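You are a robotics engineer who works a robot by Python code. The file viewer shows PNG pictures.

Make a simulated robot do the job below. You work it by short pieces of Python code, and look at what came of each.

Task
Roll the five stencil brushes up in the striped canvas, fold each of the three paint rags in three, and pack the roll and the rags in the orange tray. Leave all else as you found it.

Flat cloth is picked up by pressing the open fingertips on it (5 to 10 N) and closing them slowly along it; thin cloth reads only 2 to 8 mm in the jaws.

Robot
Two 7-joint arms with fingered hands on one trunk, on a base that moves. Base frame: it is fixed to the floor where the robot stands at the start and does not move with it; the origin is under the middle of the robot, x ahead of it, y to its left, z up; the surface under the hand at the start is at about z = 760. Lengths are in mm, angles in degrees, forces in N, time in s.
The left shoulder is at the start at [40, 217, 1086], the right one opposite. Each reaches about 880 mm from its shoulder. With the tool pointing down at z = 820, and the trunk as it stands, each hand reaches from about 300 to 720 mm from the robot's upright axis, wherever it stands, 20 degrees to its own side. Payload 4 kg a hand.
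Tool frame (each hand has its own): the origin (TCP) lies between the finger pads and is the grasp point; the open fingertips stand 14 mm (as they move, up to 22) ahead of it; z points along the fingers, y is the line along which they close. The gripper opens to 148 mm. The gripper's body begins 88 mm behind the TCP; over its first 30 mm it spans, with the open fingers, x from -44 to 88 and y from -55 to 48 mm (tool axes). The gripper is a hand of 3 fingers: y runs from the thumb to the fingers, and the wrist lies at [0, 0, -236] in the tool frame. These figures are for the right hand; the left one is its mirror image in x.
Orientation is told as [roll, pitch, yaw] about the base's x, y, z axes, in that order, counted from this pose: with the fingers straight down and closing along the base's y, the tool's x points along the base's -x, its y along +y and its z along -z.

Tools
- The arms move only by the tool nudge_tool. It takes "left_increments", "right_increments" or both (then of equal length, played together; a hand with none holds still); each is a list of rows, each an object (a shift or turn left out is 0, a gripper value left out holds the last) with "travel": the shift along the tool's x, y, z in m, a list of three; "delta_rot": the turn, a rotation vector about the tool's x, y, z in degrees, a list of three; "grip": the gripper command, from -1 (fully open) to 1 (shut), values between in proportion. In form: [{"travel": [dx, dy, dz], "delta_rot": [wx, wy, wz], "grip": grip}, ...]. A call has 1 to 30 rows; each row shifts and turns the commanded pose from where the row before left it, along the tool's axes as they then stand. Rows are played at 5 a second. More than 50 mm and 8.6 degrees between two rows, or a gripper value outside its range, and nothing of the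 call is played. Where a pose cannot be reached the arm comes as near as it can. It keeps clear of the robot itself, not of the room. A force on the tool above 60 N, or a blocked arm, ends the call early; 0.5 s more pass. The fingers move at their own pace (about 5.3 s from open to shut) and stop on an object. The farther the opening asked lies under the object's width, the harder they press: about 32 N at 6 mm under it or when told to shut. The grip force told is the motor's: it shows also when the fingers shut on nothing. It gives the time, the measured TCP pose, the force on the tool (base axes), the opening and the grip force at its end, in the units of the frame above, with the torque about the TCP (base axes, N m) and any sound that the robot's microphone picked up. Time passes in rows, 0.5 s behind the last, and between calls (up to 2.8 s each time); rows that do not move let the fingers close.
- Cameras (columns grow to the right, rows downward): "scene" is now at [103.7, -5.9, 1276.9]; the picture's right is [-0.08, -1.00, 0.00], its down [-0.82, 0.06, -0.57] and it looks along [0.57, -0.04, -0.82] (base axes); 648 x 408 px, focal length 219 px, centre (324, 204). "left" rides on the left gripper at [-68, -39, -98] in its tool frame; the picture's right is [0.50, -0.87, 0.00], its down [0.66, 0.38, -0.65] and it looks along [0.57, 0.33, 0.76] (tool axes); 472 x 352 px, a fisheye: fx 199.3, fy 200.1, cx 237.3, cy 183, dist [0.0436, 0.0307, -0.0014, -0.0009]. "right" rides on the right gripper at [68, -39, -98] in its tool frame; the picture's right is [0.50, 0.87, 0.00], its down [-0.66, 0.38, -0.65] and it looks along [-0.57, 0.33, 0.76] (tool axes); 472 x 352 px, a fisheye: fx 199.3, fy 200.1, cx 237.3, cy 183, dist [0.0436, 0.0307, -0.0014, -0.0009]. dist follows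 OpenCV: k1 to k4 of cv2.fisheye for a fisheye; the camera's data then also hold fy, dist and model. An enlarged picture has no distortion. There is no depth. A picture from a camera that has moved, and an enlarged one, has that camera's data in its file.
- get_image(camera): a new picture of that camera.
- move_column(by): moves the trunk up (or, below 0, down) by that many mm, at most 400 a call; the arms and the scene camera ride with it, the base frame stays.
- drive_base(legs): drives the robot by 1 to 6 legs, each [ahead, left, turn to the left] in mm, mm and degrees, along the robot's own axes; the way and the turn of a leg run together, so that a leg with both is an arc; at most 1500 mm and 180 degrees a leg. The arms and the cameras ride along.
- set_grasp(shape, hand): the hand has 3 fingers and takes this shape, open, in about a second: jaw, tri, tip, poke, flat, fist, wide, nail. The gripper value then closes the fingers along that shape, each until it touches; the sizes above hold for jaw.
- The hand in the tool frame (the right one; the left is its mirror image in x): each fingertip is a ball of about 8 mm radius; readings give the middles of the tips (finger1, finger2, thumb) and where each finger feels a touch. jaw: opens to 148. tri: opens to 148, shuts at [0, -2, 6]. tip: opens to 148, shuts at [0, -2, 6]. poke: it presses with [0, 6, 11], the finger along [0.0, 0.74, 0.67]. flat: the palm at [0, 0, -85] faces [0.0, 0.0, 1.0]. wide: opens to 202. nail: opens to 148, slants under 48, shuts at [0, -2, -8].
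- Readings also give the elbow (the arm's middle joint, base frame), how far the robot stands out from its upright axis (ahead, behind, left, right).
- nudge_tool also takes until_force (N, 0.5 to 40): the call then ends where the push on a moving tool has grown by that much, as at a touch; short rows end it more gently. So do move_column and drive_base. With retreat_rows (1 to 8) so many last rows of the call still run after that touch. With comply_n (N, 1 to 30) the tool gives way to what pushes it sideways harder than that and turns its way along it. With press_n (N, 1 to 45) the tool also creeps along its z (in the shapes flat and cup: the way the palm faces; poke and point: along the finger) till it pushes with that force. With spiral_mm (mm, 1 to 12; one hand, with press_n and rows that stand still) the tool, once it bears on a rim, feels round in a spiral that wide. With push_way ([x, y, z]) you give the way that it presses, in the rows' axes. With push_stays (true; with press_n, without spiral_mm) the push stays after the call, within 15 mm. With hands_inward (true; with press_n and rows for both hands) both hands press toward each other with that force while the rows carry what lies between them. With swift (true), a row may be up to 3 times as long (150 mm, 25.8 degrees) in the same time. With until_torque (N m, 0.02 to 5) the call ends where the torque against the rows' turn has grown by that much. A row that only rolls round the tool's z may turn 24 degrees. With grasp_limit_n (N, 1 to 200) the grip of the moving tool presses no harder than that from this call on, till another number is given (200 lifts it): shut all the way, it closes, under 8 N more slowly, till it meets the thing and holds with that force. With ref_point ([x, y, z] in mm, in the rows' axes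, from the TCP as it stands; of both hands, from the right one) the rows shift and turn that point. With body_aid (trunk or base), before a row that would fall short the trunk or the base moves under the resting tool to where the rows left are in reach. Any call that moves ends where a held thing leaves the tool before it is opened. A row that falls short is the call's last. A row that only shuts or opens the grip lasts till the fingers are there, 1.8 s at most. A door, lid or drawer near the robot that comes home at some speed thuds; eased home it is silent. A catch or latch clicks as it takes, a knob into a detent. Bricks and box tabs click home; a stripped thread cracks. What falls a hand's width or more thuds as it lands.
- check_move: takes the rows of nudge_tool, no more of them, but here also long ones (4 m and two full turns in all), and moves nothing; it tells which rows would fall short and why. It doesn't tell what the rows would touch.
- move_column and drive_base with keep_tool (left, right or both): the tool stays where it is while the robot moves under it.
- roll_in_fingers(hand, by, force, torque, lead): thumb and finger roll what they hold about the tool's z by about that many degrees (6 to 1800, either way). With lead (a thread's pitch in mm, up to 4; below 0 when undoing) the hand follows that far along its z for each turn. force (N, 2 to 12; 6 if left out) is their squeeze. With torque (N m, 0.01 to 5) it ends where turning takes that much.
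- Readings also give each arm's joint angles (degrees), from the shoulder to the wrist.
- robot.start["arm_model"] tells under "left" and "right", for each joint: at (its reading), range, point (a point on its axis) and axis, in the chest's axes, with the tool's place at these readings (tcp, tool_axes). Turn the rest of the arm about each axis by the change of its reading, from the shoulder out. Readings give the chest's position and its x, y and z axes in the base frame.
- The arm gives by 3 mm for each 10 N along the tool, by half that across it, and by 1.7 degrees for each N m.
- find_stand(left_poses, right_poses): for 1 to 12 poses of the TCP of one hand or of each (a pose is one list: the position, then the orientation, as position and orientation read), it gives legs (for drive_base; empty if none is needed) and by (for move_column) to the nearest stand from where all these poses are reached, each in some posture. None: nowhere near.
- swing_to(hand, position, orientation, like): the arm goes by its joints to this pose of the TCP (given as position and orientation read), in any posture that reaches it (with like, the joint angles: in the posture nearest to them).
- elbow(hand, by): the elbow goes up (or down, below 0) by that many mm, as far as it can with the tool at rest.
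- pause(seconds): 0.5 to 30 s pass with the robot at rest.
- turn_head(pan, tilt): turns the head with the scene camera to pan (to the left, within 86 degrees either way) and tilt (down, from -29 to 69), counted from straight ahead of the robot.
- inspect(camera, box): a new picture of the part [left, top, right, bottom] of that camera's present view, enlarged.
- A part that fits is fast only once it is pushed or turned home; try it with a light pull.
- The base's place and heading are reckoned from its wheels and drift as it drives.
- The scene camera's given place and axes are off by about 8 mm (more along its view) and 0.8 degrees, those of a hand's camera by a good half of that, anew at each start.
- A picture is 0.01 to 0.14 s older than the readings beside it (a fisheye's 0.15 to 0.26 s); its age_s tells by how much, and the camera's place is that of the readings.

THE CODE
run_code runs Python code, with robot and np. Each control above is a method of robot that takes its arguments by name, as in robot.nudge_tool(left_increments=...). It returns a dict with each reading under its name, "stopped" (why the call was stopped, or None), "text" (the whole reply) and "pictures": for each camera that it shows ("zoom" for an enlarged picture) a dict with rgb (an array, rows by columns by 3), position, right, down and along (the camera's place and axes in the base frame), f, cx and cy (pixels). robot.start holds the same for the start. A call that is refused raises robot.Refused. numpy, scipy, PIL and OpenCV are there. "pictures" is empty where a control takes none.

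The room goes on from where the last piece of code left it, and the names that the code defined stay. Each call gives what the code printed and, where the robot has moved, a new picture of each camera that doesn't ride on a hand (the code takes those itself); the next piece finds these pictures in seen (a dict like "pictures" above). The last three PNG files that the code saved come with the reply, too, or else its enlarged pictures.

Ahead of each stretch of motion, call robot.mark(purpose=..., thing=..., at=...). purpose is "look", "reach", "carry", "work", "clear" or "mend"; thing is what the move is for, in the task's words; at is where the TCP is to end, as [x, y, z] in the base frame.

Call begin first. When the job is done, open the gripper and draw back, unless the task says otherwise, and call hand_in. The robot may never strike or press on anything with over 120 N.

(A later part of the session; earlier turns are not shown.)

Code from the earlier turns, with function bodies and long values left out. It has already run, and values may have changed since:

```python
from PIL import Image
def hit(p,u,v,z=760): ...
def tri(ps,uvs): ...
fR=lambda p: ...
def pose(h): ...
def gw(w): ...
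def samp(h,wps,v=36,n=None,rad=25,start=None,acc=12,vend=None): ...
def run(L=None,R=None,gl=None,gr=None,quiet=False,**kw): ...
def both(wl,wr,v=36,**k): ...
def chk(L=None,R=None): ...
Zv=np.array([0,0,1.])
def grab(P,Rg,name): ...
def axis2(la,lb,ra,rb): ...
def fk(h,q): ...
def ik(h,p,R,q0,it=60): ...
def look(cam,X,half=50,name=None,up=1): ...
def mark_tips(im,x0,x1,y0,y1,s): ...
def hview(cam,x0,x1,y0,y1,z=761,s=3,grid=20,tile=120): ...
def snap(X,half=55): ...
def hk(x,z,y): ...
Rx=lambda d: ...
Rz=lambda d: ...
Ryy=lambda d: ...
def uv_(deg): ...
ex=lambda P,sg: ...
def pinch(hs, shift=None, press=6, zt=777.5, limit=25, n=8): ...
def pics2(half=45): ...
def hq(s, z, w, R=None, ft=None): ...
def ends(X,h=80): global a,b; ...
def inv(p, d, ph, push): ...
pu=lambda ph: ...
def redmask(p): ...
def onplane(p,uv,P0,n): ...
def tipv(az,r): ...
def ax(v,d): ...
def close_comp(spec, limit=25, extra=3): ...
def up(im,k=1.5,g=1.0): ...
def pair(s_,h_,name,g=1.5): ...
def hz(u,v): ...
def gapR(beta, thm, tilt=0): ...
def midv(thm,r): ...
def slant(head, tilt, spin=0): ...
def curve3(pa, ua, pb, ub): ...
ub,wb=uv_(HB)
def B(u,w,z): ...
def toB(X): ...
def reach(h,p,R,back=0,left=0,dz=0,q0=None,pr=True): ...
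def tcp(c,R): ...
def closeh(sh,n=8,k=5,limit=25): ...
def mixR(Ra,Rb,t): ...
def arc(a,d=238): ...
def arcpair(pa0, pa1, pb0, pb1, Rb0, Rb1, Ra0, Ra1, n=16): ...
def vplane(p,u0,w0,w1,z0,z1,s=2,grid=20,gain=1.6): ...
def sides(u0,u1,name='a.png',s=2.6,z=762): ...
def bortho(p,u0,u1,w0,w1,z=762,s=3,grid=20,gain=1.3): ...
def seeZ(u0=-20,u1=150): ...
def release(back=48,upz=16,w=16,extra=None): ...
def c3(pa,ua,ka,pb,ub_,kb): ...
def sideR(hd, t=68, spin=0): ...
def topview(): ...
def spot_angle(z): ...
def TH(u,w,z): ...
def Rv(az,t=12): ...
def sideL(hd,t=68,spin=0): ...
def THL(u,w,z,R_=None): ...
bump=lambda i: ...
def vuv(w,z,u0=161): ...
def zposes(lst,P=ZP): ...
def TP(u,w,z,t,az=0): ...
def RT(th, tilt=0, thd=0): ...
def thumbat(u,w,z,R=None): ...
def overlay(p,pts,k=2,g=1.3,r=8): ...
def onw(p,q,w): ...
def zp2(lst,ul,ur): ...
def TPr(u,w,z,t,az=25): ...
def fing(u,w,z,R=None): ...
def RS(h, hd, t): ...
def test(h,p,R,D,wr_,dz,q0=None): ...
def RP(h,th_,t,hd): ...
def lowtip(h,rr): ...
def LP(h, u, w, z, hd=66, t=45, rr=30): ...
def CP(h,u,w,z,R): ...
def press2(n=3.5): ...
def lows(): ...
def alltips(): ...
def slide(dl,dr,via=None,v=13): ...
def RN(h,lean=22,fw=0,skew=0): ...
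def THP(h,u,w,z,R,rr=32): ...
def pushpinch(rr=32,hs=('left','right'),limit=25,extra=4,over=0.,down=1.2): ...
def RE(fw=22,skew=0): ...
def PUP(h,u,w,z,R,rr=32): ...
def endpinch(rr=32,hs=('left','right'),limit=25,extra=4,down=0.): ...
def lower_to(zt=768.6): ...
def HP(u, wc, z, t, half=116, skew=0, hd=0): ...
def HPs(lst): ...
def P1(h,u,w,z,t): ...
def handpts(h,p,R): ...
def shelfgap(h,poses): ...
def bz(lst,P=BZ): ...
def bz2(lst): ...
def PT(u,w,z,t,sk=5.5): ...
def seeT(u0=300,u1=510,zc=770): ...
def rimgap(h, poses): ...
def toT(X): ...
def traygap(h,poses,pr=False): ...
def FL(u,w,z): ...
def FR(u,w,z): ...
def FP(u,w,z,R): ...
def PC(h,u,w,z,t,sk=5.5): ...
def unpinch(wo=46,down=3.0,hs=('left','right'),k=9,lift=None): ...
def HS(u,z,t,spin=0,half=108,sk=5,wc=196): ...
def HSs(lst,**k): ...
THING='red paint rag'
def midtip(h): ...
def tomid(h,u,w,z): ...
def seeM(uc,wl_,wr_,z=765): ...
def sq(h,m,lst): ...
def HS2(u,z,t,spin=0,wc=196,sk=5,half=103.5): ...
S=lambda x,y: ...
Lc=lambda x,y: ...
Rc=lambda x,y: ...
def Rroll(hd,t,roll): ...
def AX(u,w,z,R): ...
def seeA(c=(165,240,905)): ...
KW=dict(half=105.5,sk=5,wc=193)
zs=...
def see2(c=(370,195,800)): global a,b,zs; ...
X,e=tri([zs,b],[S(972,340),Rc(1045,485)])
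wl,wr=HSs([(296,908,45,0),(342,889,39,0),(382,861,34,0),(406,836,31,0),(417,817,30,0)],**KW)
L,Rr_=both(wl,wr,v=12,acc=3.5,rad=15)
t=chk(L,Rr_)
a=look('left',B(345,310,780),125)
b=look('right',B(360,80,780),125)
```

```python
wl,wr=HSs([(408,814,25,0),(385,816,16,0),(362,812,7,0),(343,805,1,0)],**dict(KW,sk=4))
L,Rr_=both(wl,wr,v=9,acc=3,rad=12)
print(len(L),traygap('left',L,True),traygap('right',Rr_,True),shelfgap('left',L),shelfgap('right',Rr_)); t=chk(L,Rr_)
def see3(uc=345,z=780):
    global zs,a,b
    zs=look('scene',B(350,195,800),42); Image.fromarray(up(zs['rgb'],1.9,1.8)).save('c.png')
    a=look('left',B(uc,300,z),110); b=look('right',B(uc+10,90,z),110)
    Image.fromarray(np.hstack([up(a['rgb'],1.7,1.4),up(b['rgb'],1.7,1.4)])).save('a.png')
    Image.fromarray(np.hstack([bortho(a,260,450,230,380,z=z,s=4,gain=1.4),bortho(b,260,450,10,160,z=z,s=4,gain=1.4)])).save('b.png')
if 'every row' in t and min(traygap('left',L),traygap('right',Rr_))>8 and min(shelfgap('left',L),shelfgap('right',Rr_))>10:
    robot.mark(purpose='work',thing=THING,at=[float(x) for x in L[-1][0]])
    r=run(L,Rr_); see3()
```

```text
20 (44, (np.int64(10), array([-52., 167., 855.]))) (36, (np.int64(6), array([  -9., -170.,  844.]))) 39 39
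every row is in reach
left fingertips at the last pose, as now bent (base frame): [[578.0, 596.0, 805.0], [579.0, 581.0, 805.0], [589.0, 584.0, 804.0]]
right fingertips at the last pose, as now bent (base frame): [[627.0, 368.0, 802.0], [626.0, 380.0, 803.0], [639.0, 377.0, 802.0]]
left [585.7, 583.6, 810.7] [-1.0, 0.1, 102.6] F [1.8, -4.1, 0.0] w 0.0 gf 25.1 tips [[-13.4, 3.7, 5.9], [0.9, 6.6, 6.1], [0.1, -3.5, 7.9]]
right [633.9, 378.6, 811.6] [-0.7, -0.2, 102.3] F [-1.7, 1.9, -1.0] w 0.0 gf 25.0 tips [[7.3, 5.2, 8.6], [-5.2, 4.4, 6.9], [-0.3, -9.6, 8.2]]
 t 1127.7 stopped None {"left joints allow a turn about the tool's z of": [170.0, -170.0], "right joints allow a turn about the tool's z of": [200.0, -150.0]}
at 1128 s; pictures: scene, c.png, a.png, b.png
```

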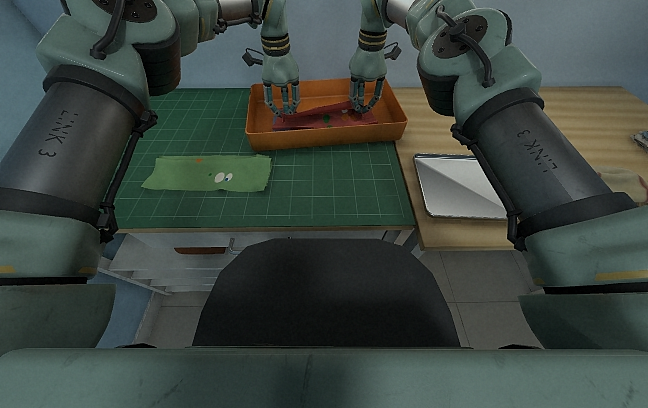

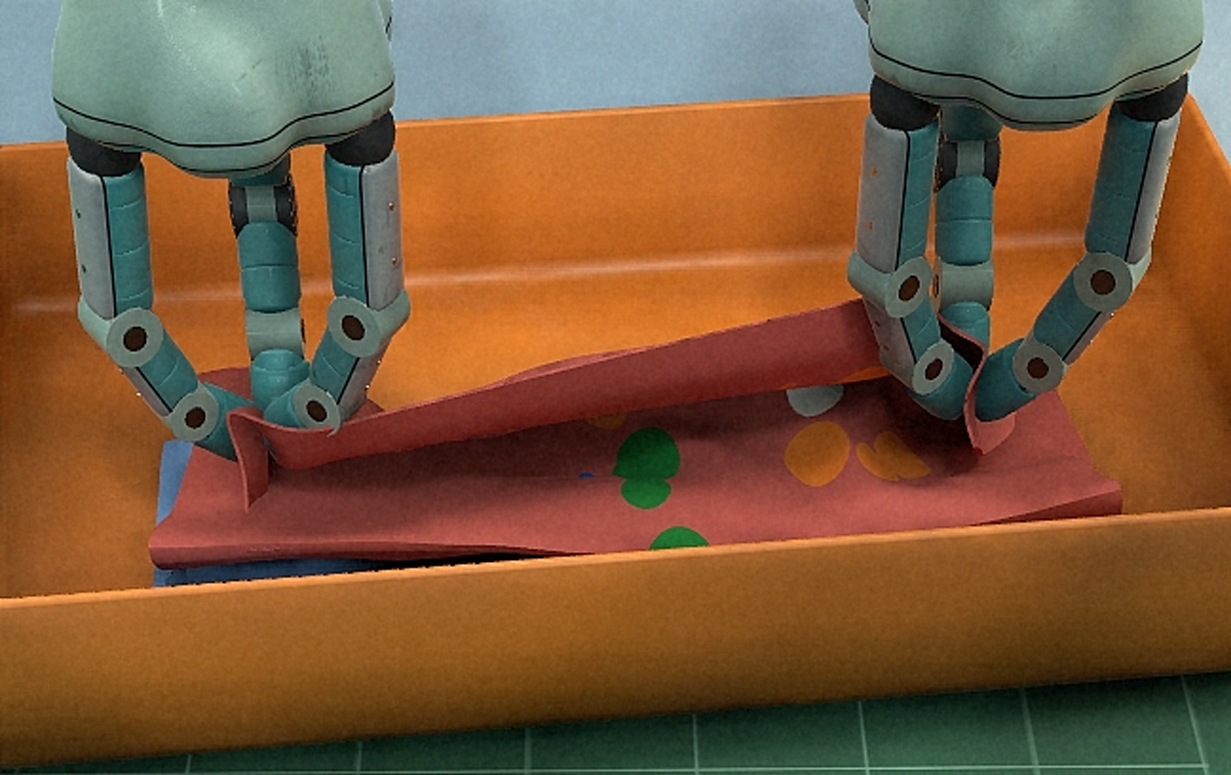

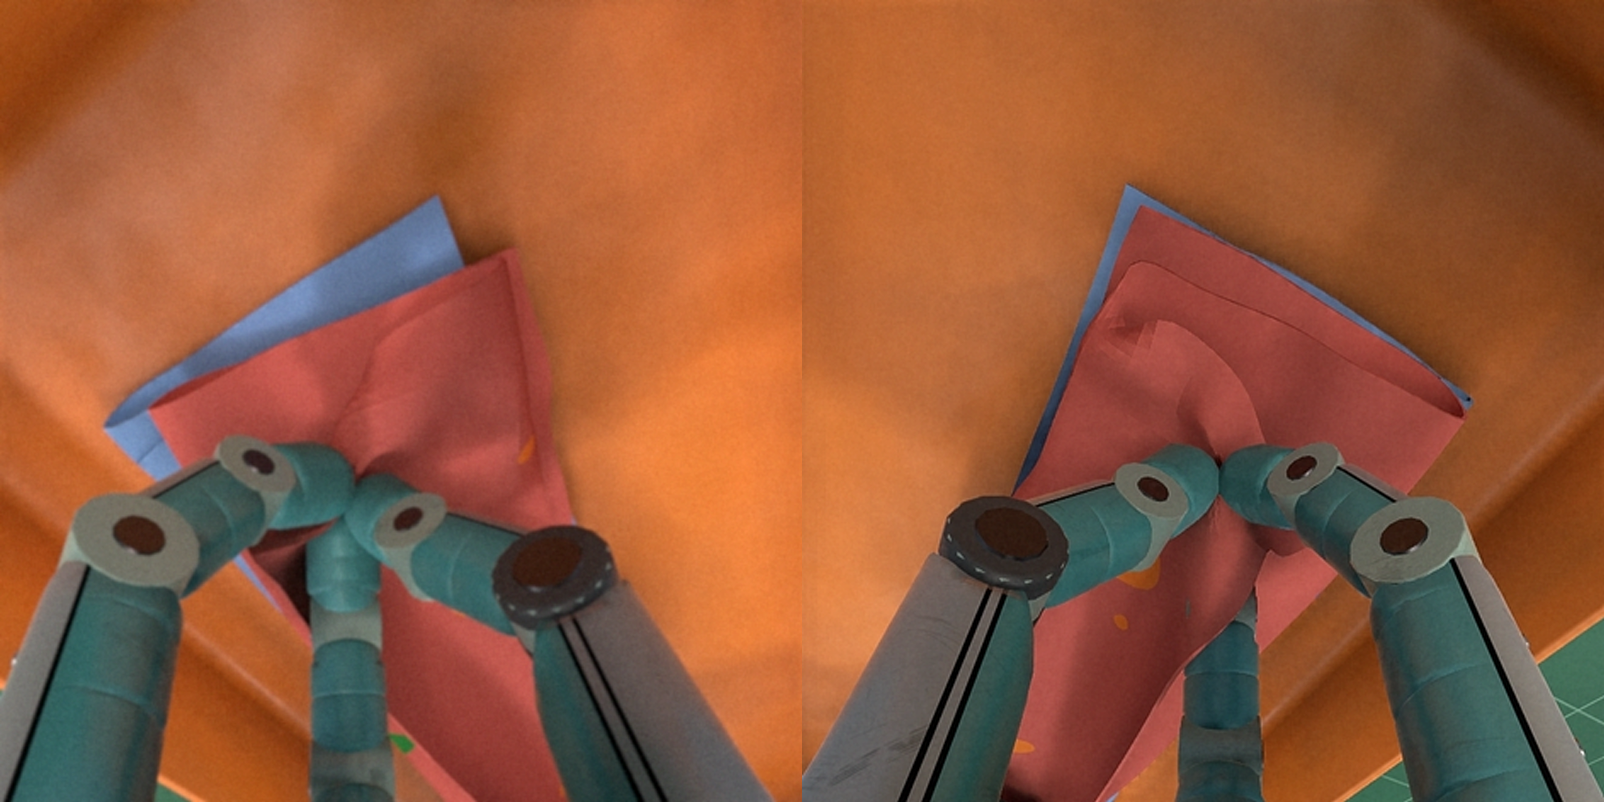

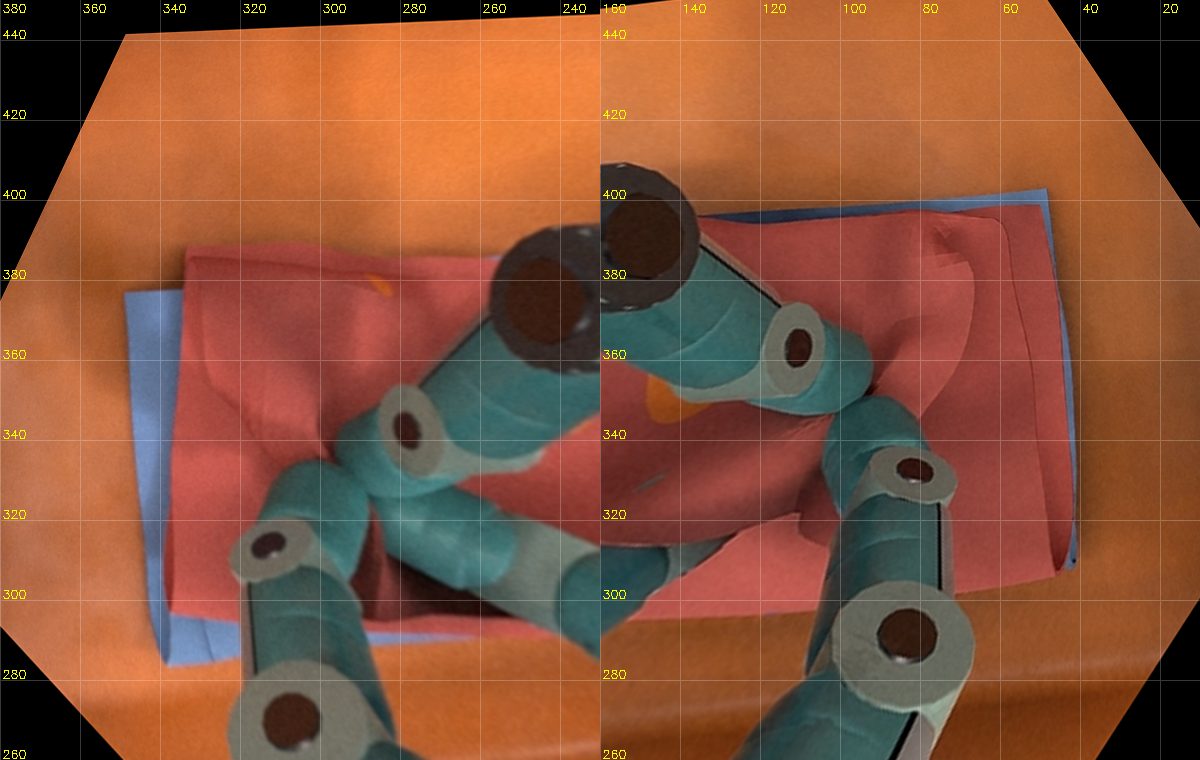

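```python
RL_=RT(4,0,4)
L,Rr_=both([AX(328,299,788,RL_)],[AX(342,87,788,RL_)],v=5,acc=2.5)
print(len(L),traygap('left',L,True),traygap('right',Rr_,True))
robot.mark(purpose='work',thing=THING,at=[float(x) for x in L[-1][0]])
r=run(L,Rr_); see3(); alltips()
```

```text
7 (36, (np.int64(10), array([-59., 168., 839.]))) (42, (np.int64(6), array([ -73., -162.,  839.])))
left [577.8, 581.6, 794.8] [0.1, 0.0, 102.3] F [1.6, -4.9, -0.1] w 0.0 gf 25.6 tips [[-13.4, 3.7, 5.9], [0.9, 6.6, 6.1], [0.1, -3.5, 7.9]]
right [620.6, 374.0, 794.2] [-0.1, 0.4, 102.5] F [-1.3, 2.8, -0.3] w 0.0 gf 24.8 tips [[7.3, 5.2, 8.6], [-5.2, 4.4, 6.9], [-0.3, -9.6, 8.2]]
 t 1129.6 stopped None {"left joints allow a turn about the tool's z of": [170.0, -160.0], "right joints allow a turn about the tool's z of": [180.0, -160.0]}
left [[323.0, 311.0, 789.0], [321.0, 297.0, 789.0], [331.0, 298.0, 787.0]]
right [[335.0, 79.0, 786.0], [335.0, 91.0, 787.0], [349.0, 88.0, 786.0]]
at 1130 s; pictures: scene, c.png, a.png, b.png
```

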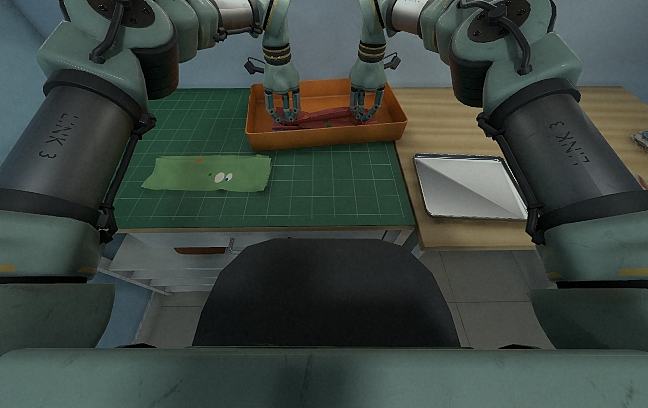

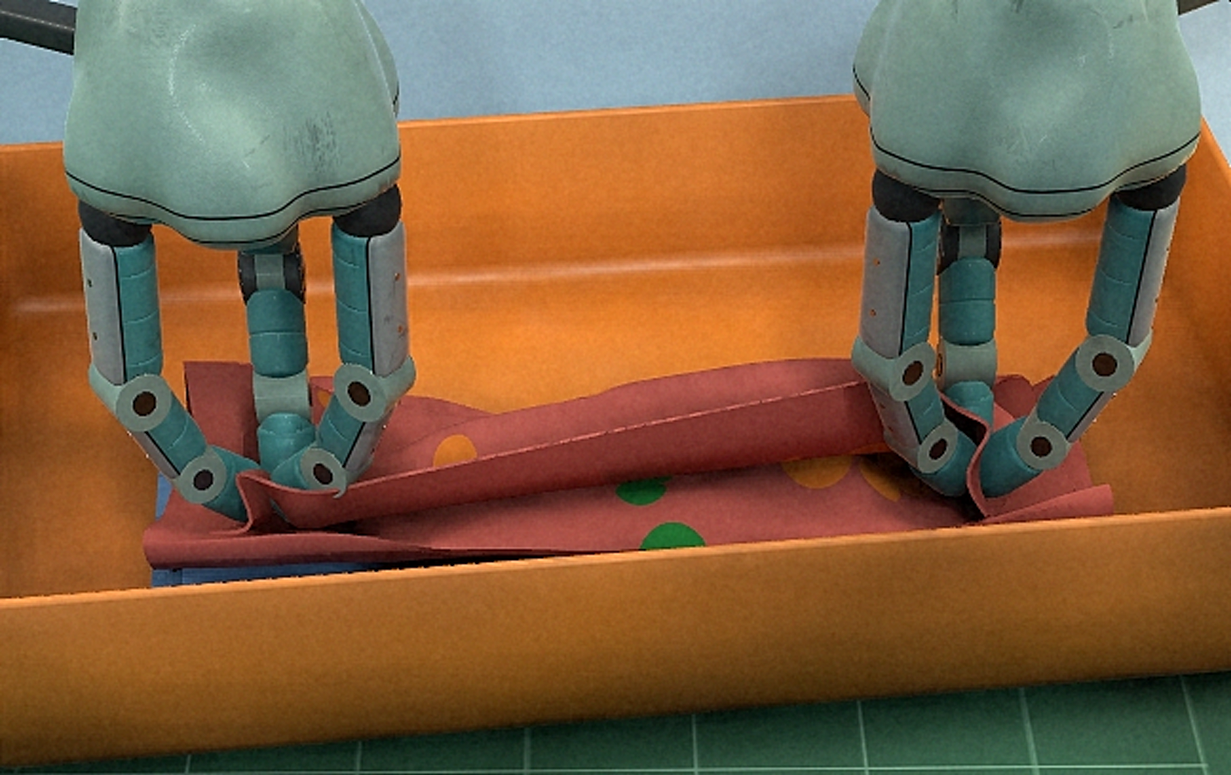

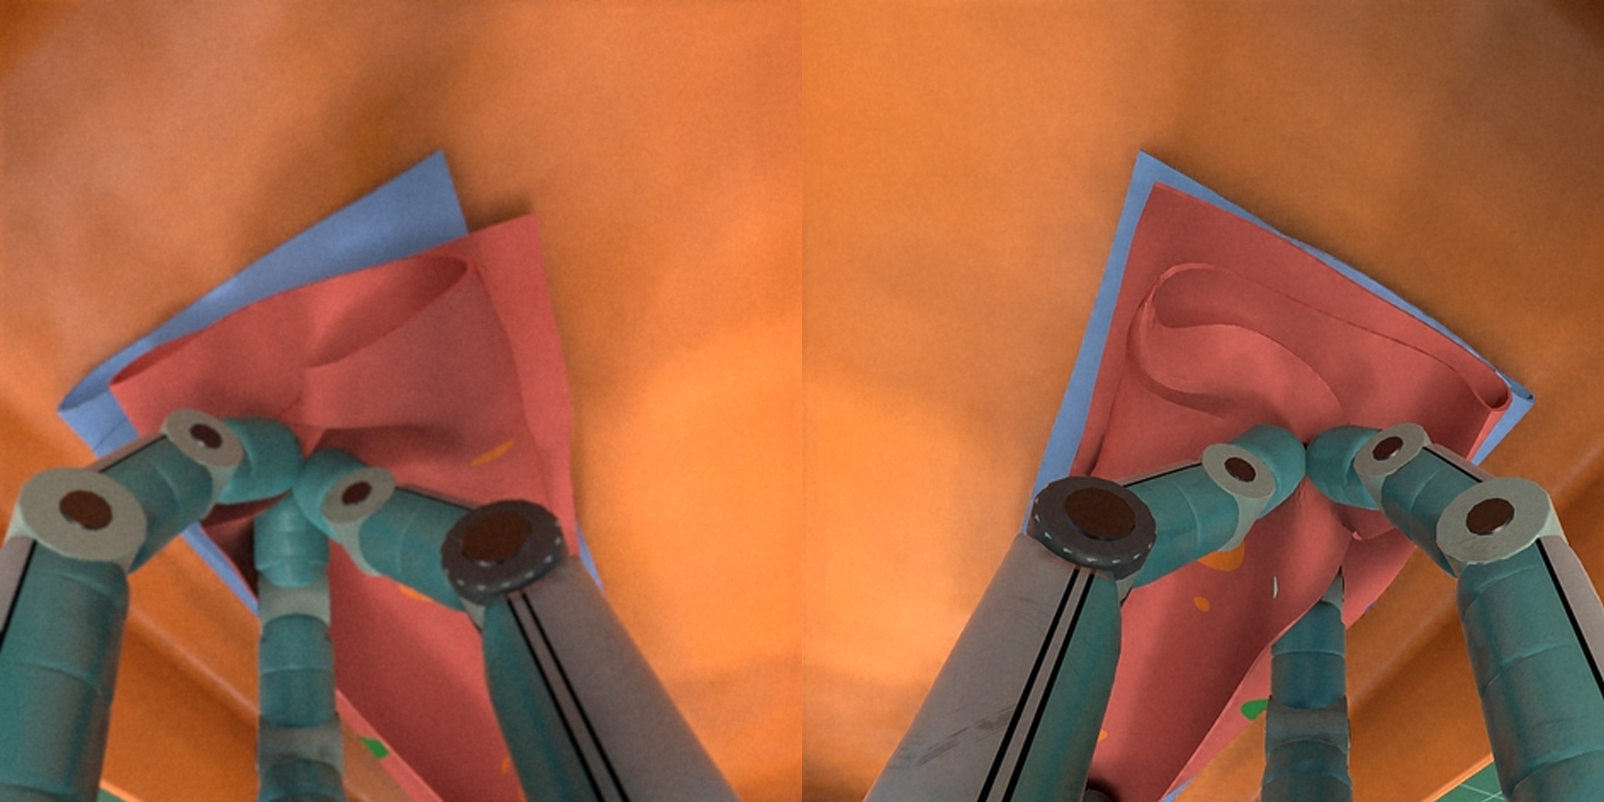

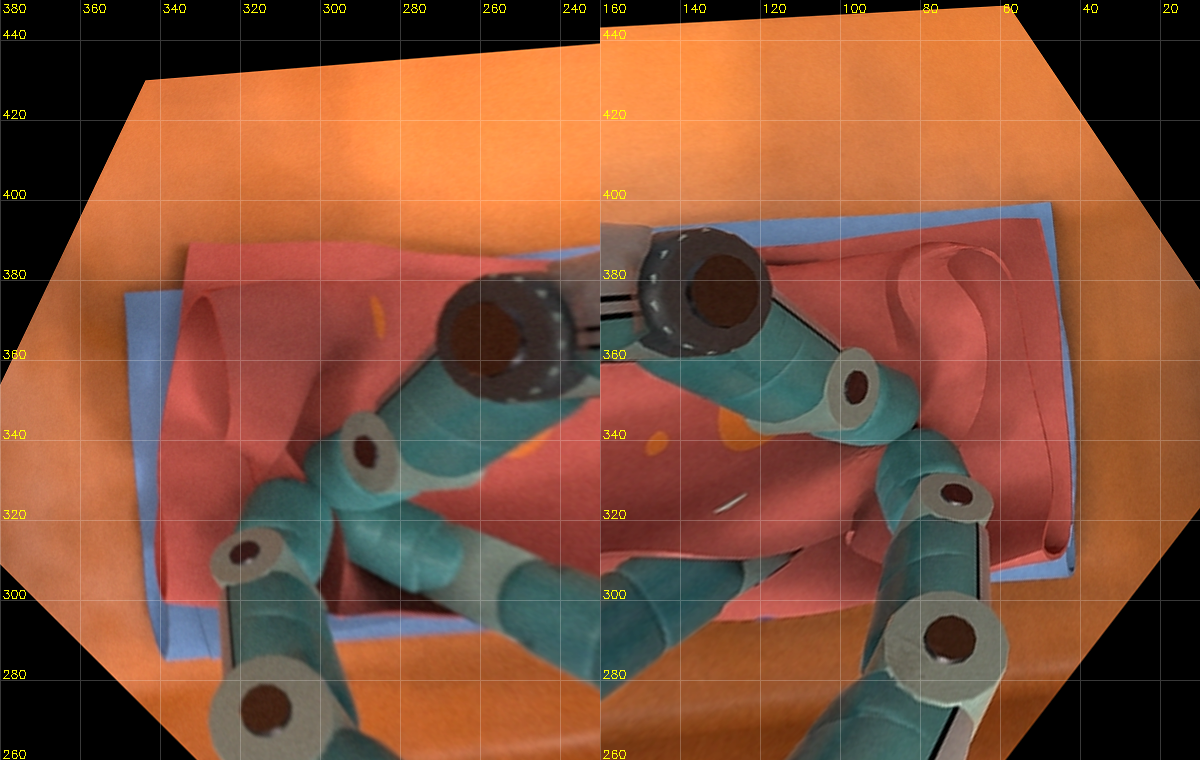

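```python
pl,Rl0=pose('left'); pr,Rr0=pose('right')
k=8; wo=38
dl=6*ub+8*wb; dr=-14*ub-6*wb
L=[(pl+dl*min(1,max(0,i)/k)-Zv*1.0,Rl0) for i in range(0,k+2)]
Rr_=[(pr+dr*min(1,max(0,i)/k),Rr0) for i in range(0,k+2)]
g=[gw(4)]+[gw(min(wo,4+(wo-4)*(i+1)/(k-0.7))) for i in range(k)]+[gw(wo)]
print(traygap('left',L),traygap('right',Rr_))
robot.mark(purpose='clear',thing=THING,at=[float(x) for x in L[-1][0]])
r=run(L,Rr_,gl=g,gr=g); see3(); alltips()
```

```text
29 26
left [581.4, 590.4, 793.4] [0.1, -0.2, 102.4] F [0.4, -1.6, -0.5] w 38.8 gf 0.0 tips [[-22.5, 13.9, 6.1], [22.5, 12.3, 5.9], [-0.1, -27.0, 5.5]]
right [606.2, 363.3, 792.6] [0.0, 0.6, 102.2] F [0.6, -1.0, -0.8] w 38.2 gf 0.0 tips [[23.3, 12.5, 5.0], [-22.5, 13.3, 6.3], [0.3, -27.0, 6.1]]
 t 1132.6 stopped None {"left joints allow a turn about the tool's z of": [170.0, -170.0], "right joints allow a turn about the tool's z of": [170.0, -170.0]}
left [[317.0, 328.0, 787.0], [322.0, 283.0, 787.0], [359.0, 308.0, 788.0]]
right [[313.0, 54.0, 788.0], [309.0, 100.0, 786.0], [351.0, 80.0, 787.0]]
at 1133 s; pictures: scene, c.png, a.png, b.png
```

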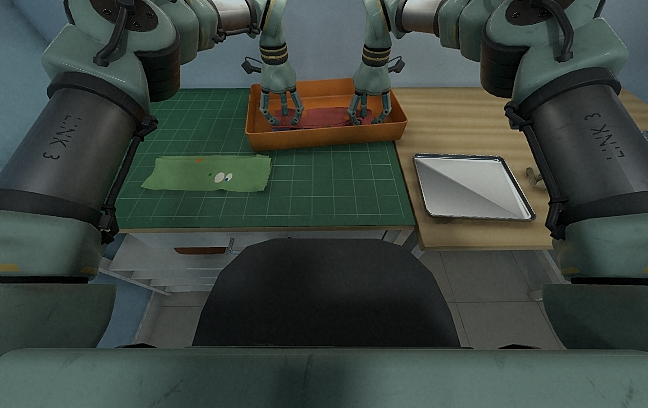

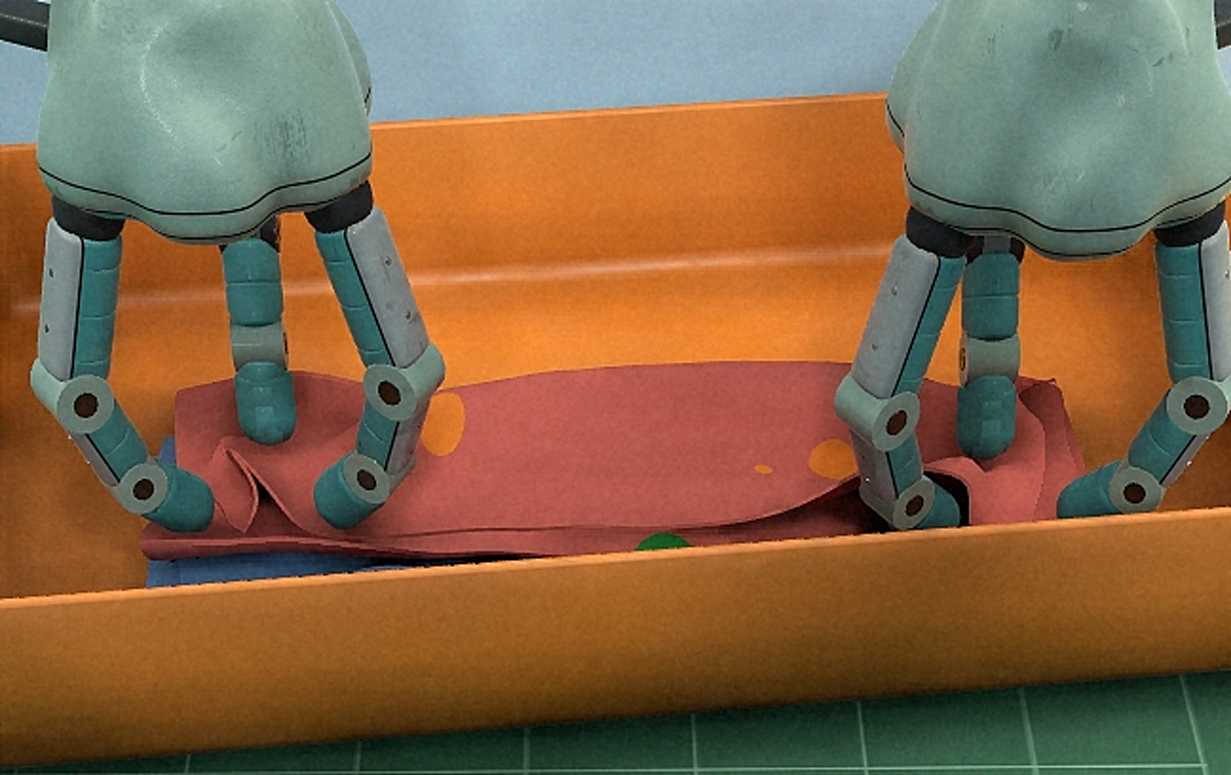

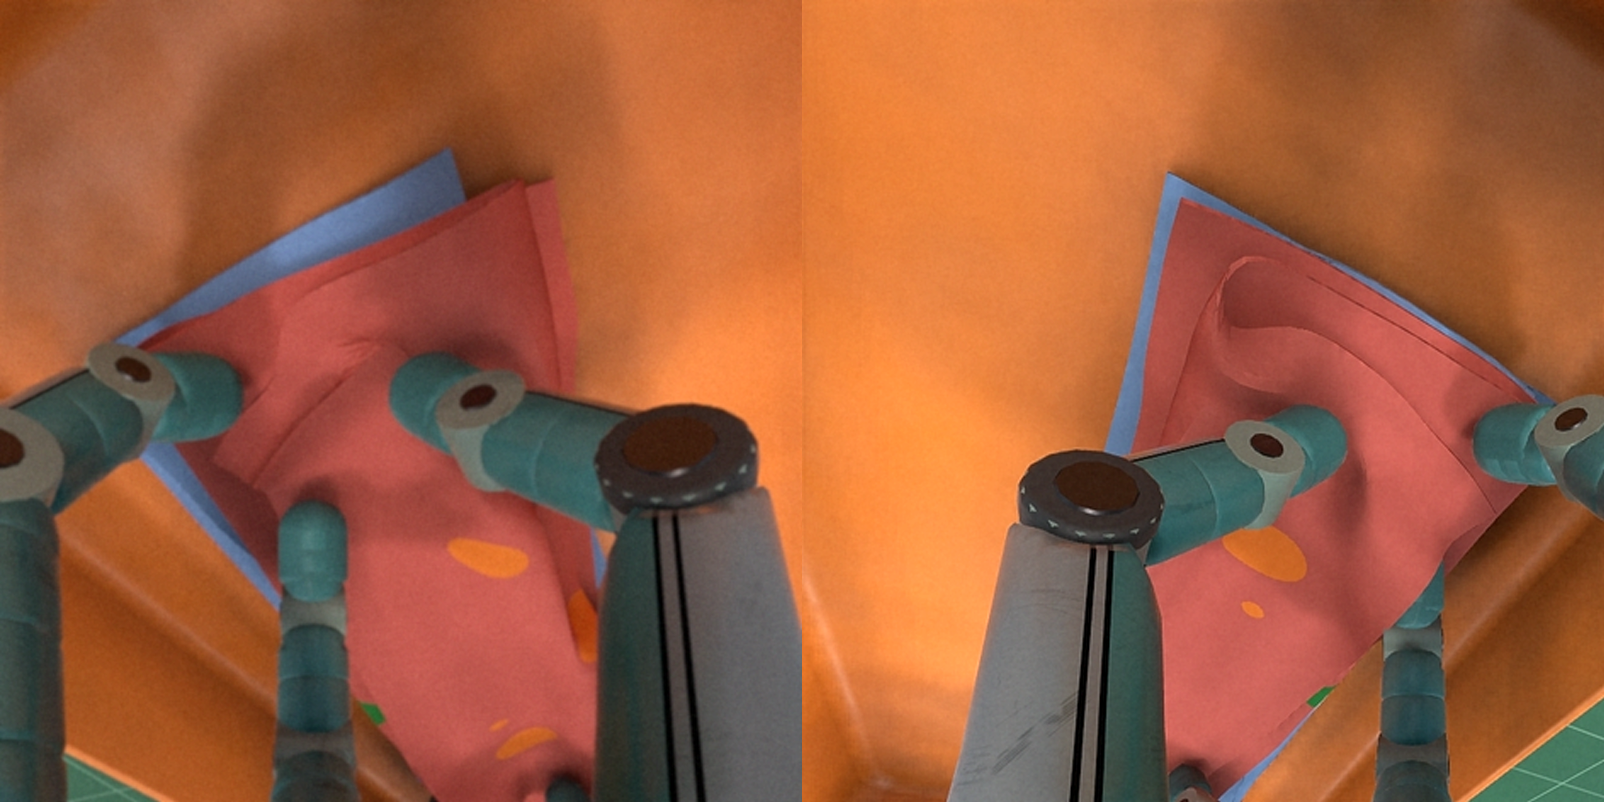

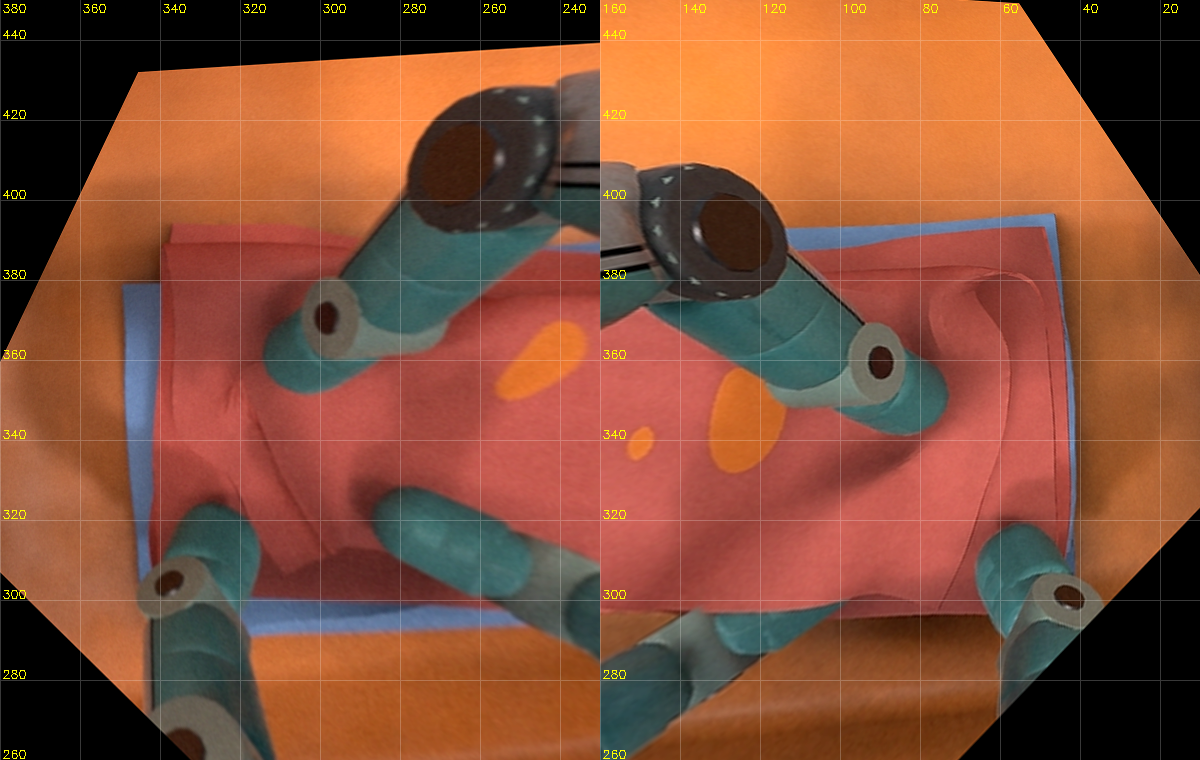

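```python
pl,Rl0=pose('left'); pr,Rr0=pose('right')
robot.mark(purpose='mend',thing=THING,at=[float(x) for x in pl-6*ub+5*wb+3*Zv])
n=12
L=[(pl+3*Zv+(-6*ub+5*wb)*min(1,i/6),Rl0) for i in range(n)]
Rr_=samp('right',[(pr+13*Zv-5*wb,Rr0),(pr+17*Zv-8*wb-10*ub,Rr0),(pr+26*Zv-8*wb-18*ub,Rr0)],v=4,acc=2,rad=4,n=n)
print(traygap('left',L),traygap('right',Rr_))
r=run(L,Rr_,gl=[None]+[1]*(n-1),grasp_limit_n=25); see3(); alltips()
```

```text
25 17
left [574.7, 594.5, 796.9] [0.1, -0.2, 102.4] F [0.7, -1.7, 0.4] w 0.0 gf 25.3 tips [[-8.9, 6.8, 8.7], [6.1, 2.4, 7.6], [-0.1, -5.0, 7.5]]
right [589.0, 353.2, 818.6] [-0.1, 0.6, 102.2] F [-1.0, -0.1, -1.3] w 38.2 gf 0.1 tips [[23.3, 12.5, 5.0], [-22.5, 13.3, 6.3], [0.3, -27.0, 6.1]]
 t 1135.2 stopped None {"left joints allow a turn about the tool's z of": [170.0, -160.0], "right joints allow a turn about the tool's z of": [170.0, -170.0]}
left [[319.0, 320.0, 788.0], [324.0, 305.0, 789.0], [331.0, 312.0, 789.0]]
right [[295.0, 46.0, 814.0], [291.0, 92.0, 812.0], [332.0, 72.0, 813.0]]
at 1135 s; pictures: scene, c.png, a.png, b.png
```

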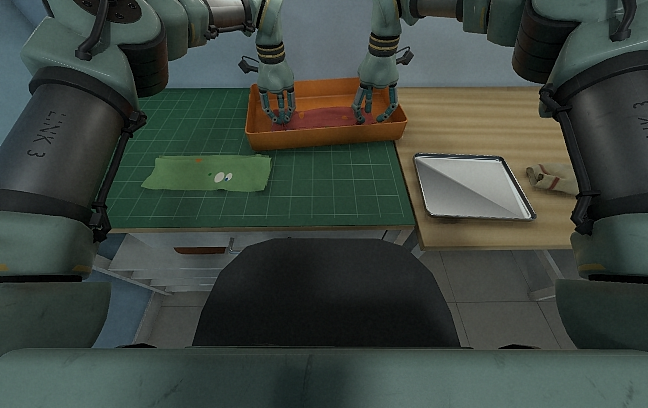

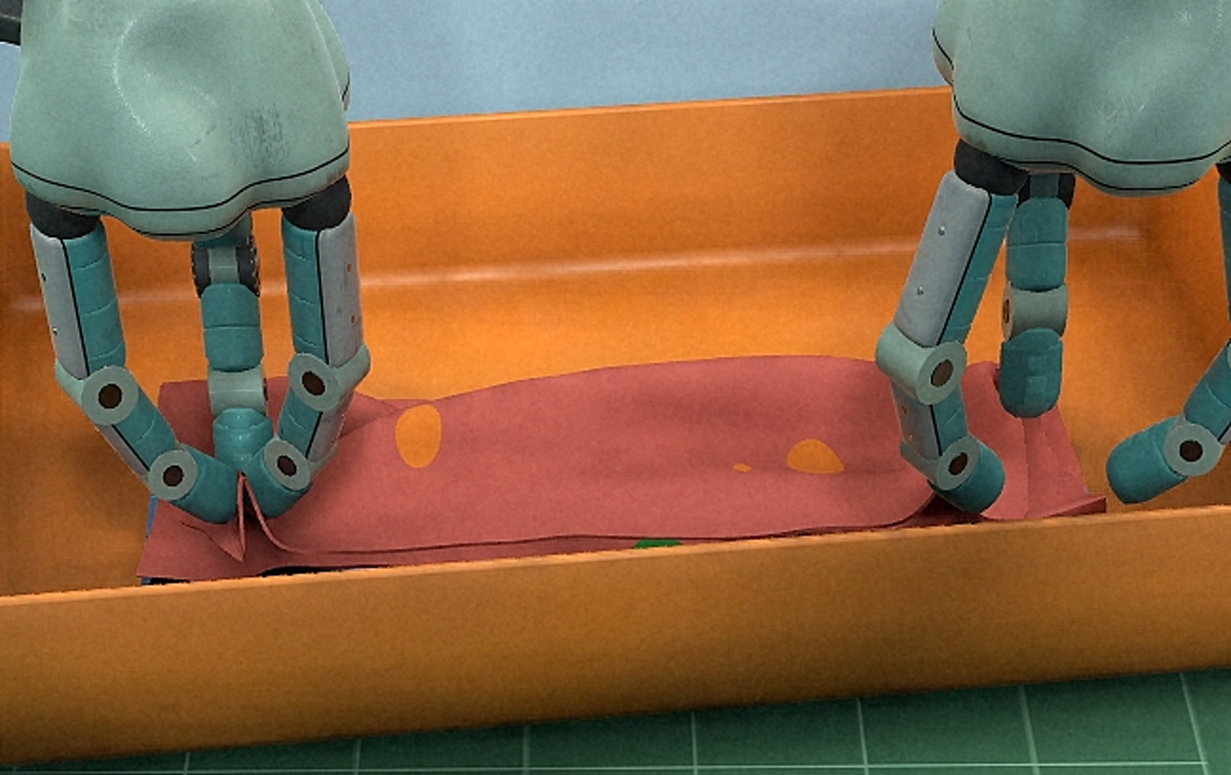

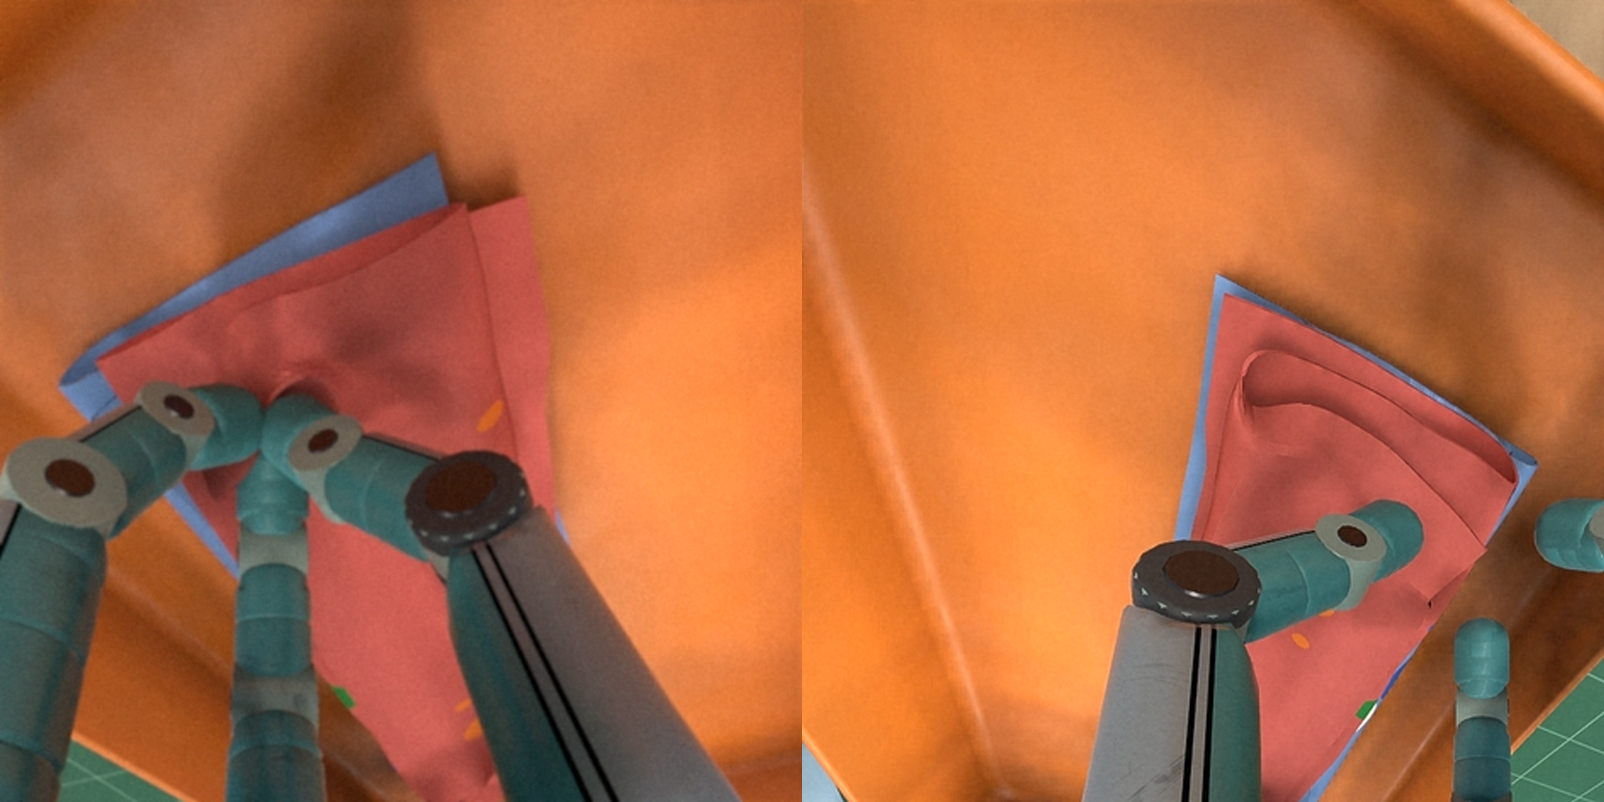

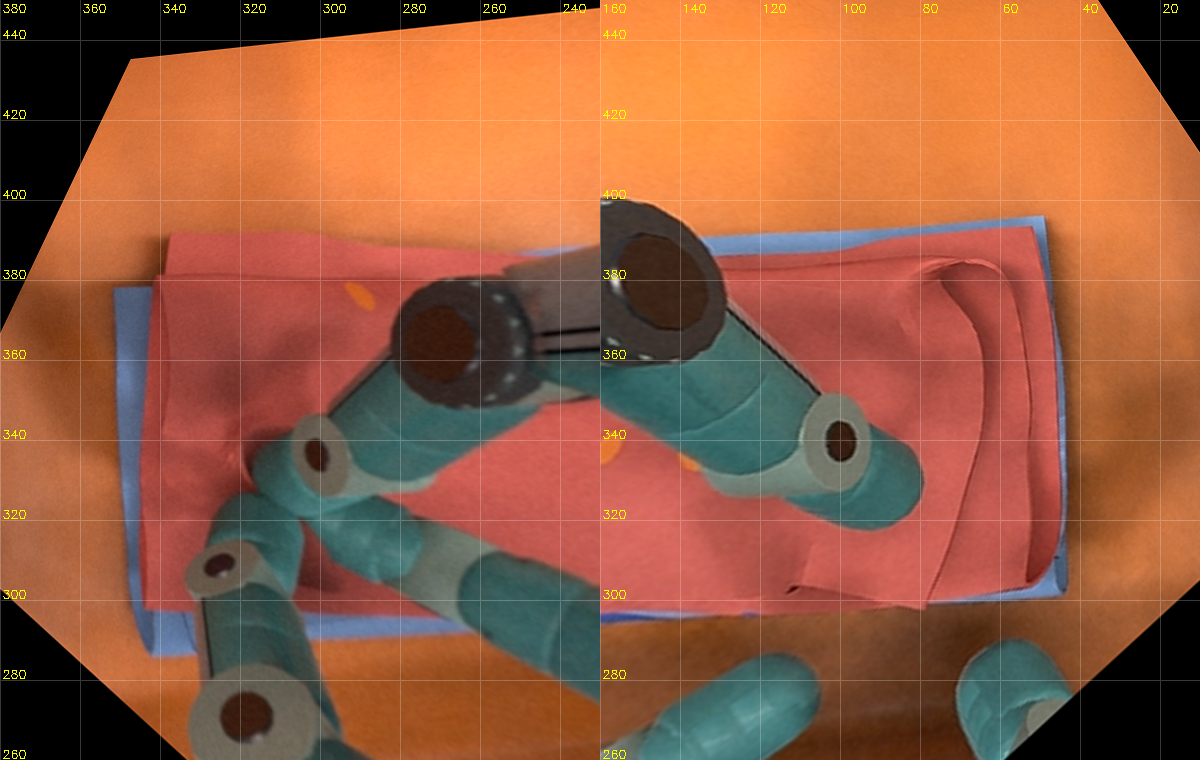

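```python
pl,Rl0=pose('left'); pr,Rr0=pose('right')
robot.mark(purpose='mend',thing=THING,at=[float(x) for x in pl+26*Zv+18*wb])
L=samp('left',[(pl+20*Zv+3*wb-2*ub,Rl0)],n=5,v=5,acc=3)
p5=L[-1][0]
L+=[(p5+(14*wb)*min(1,(i+1)/6)+Zv*0.6*(i+1),Rl0) for i in range(8)]
gl=[None]*5+[gw(40)]*8
Rr_=samp('right',[AX(324,85,803,Rr0)],n=13,v=4,acc=2)
print(traygap('left',L),traygap('right',Rr_))
r=run(L,Rr_,gl=gl,gr=gw(1)); see3(); alltips()
```

```text
26 17
left [570.4, 611.2, 821.2] [0.1, -0.2, 102.4] F [0.9, -2.8, -1.2] w 40.6 gf 0.0 tips [[-24.8, 14.2, 5.8], [24.3, 13.7, 5.9], [0.2, -28.5, 5.8]]
right [605.8, 370.1, 808.8] [0.0, 0.6, 102.2] F [-0.8, -0.2, -1.2] w 0.0 gf 3.1 tips [[6.6, 3.7, 5.6], [-6.7, 3.8, 6.8], [0.4, -6.4, 5.6]]
 t 1138.3 stopped None {"left joints allow a turn about the tool's z of": [170.0, -170.0], "right joints allow a turn about the tool's z of": [170.0, -170.0]}
left [[309.0, 352.0, 816.0], [313.0, 303.0, 815.0], [353.0, 330.0, 815.0]]
right [[321.0, 78.0, 803.0], [320.0, 91.0, 802.0], [331.0, 85.0, 803.0]]
at 1138 s; pictures: scene, c.png, a.png, b.png
```

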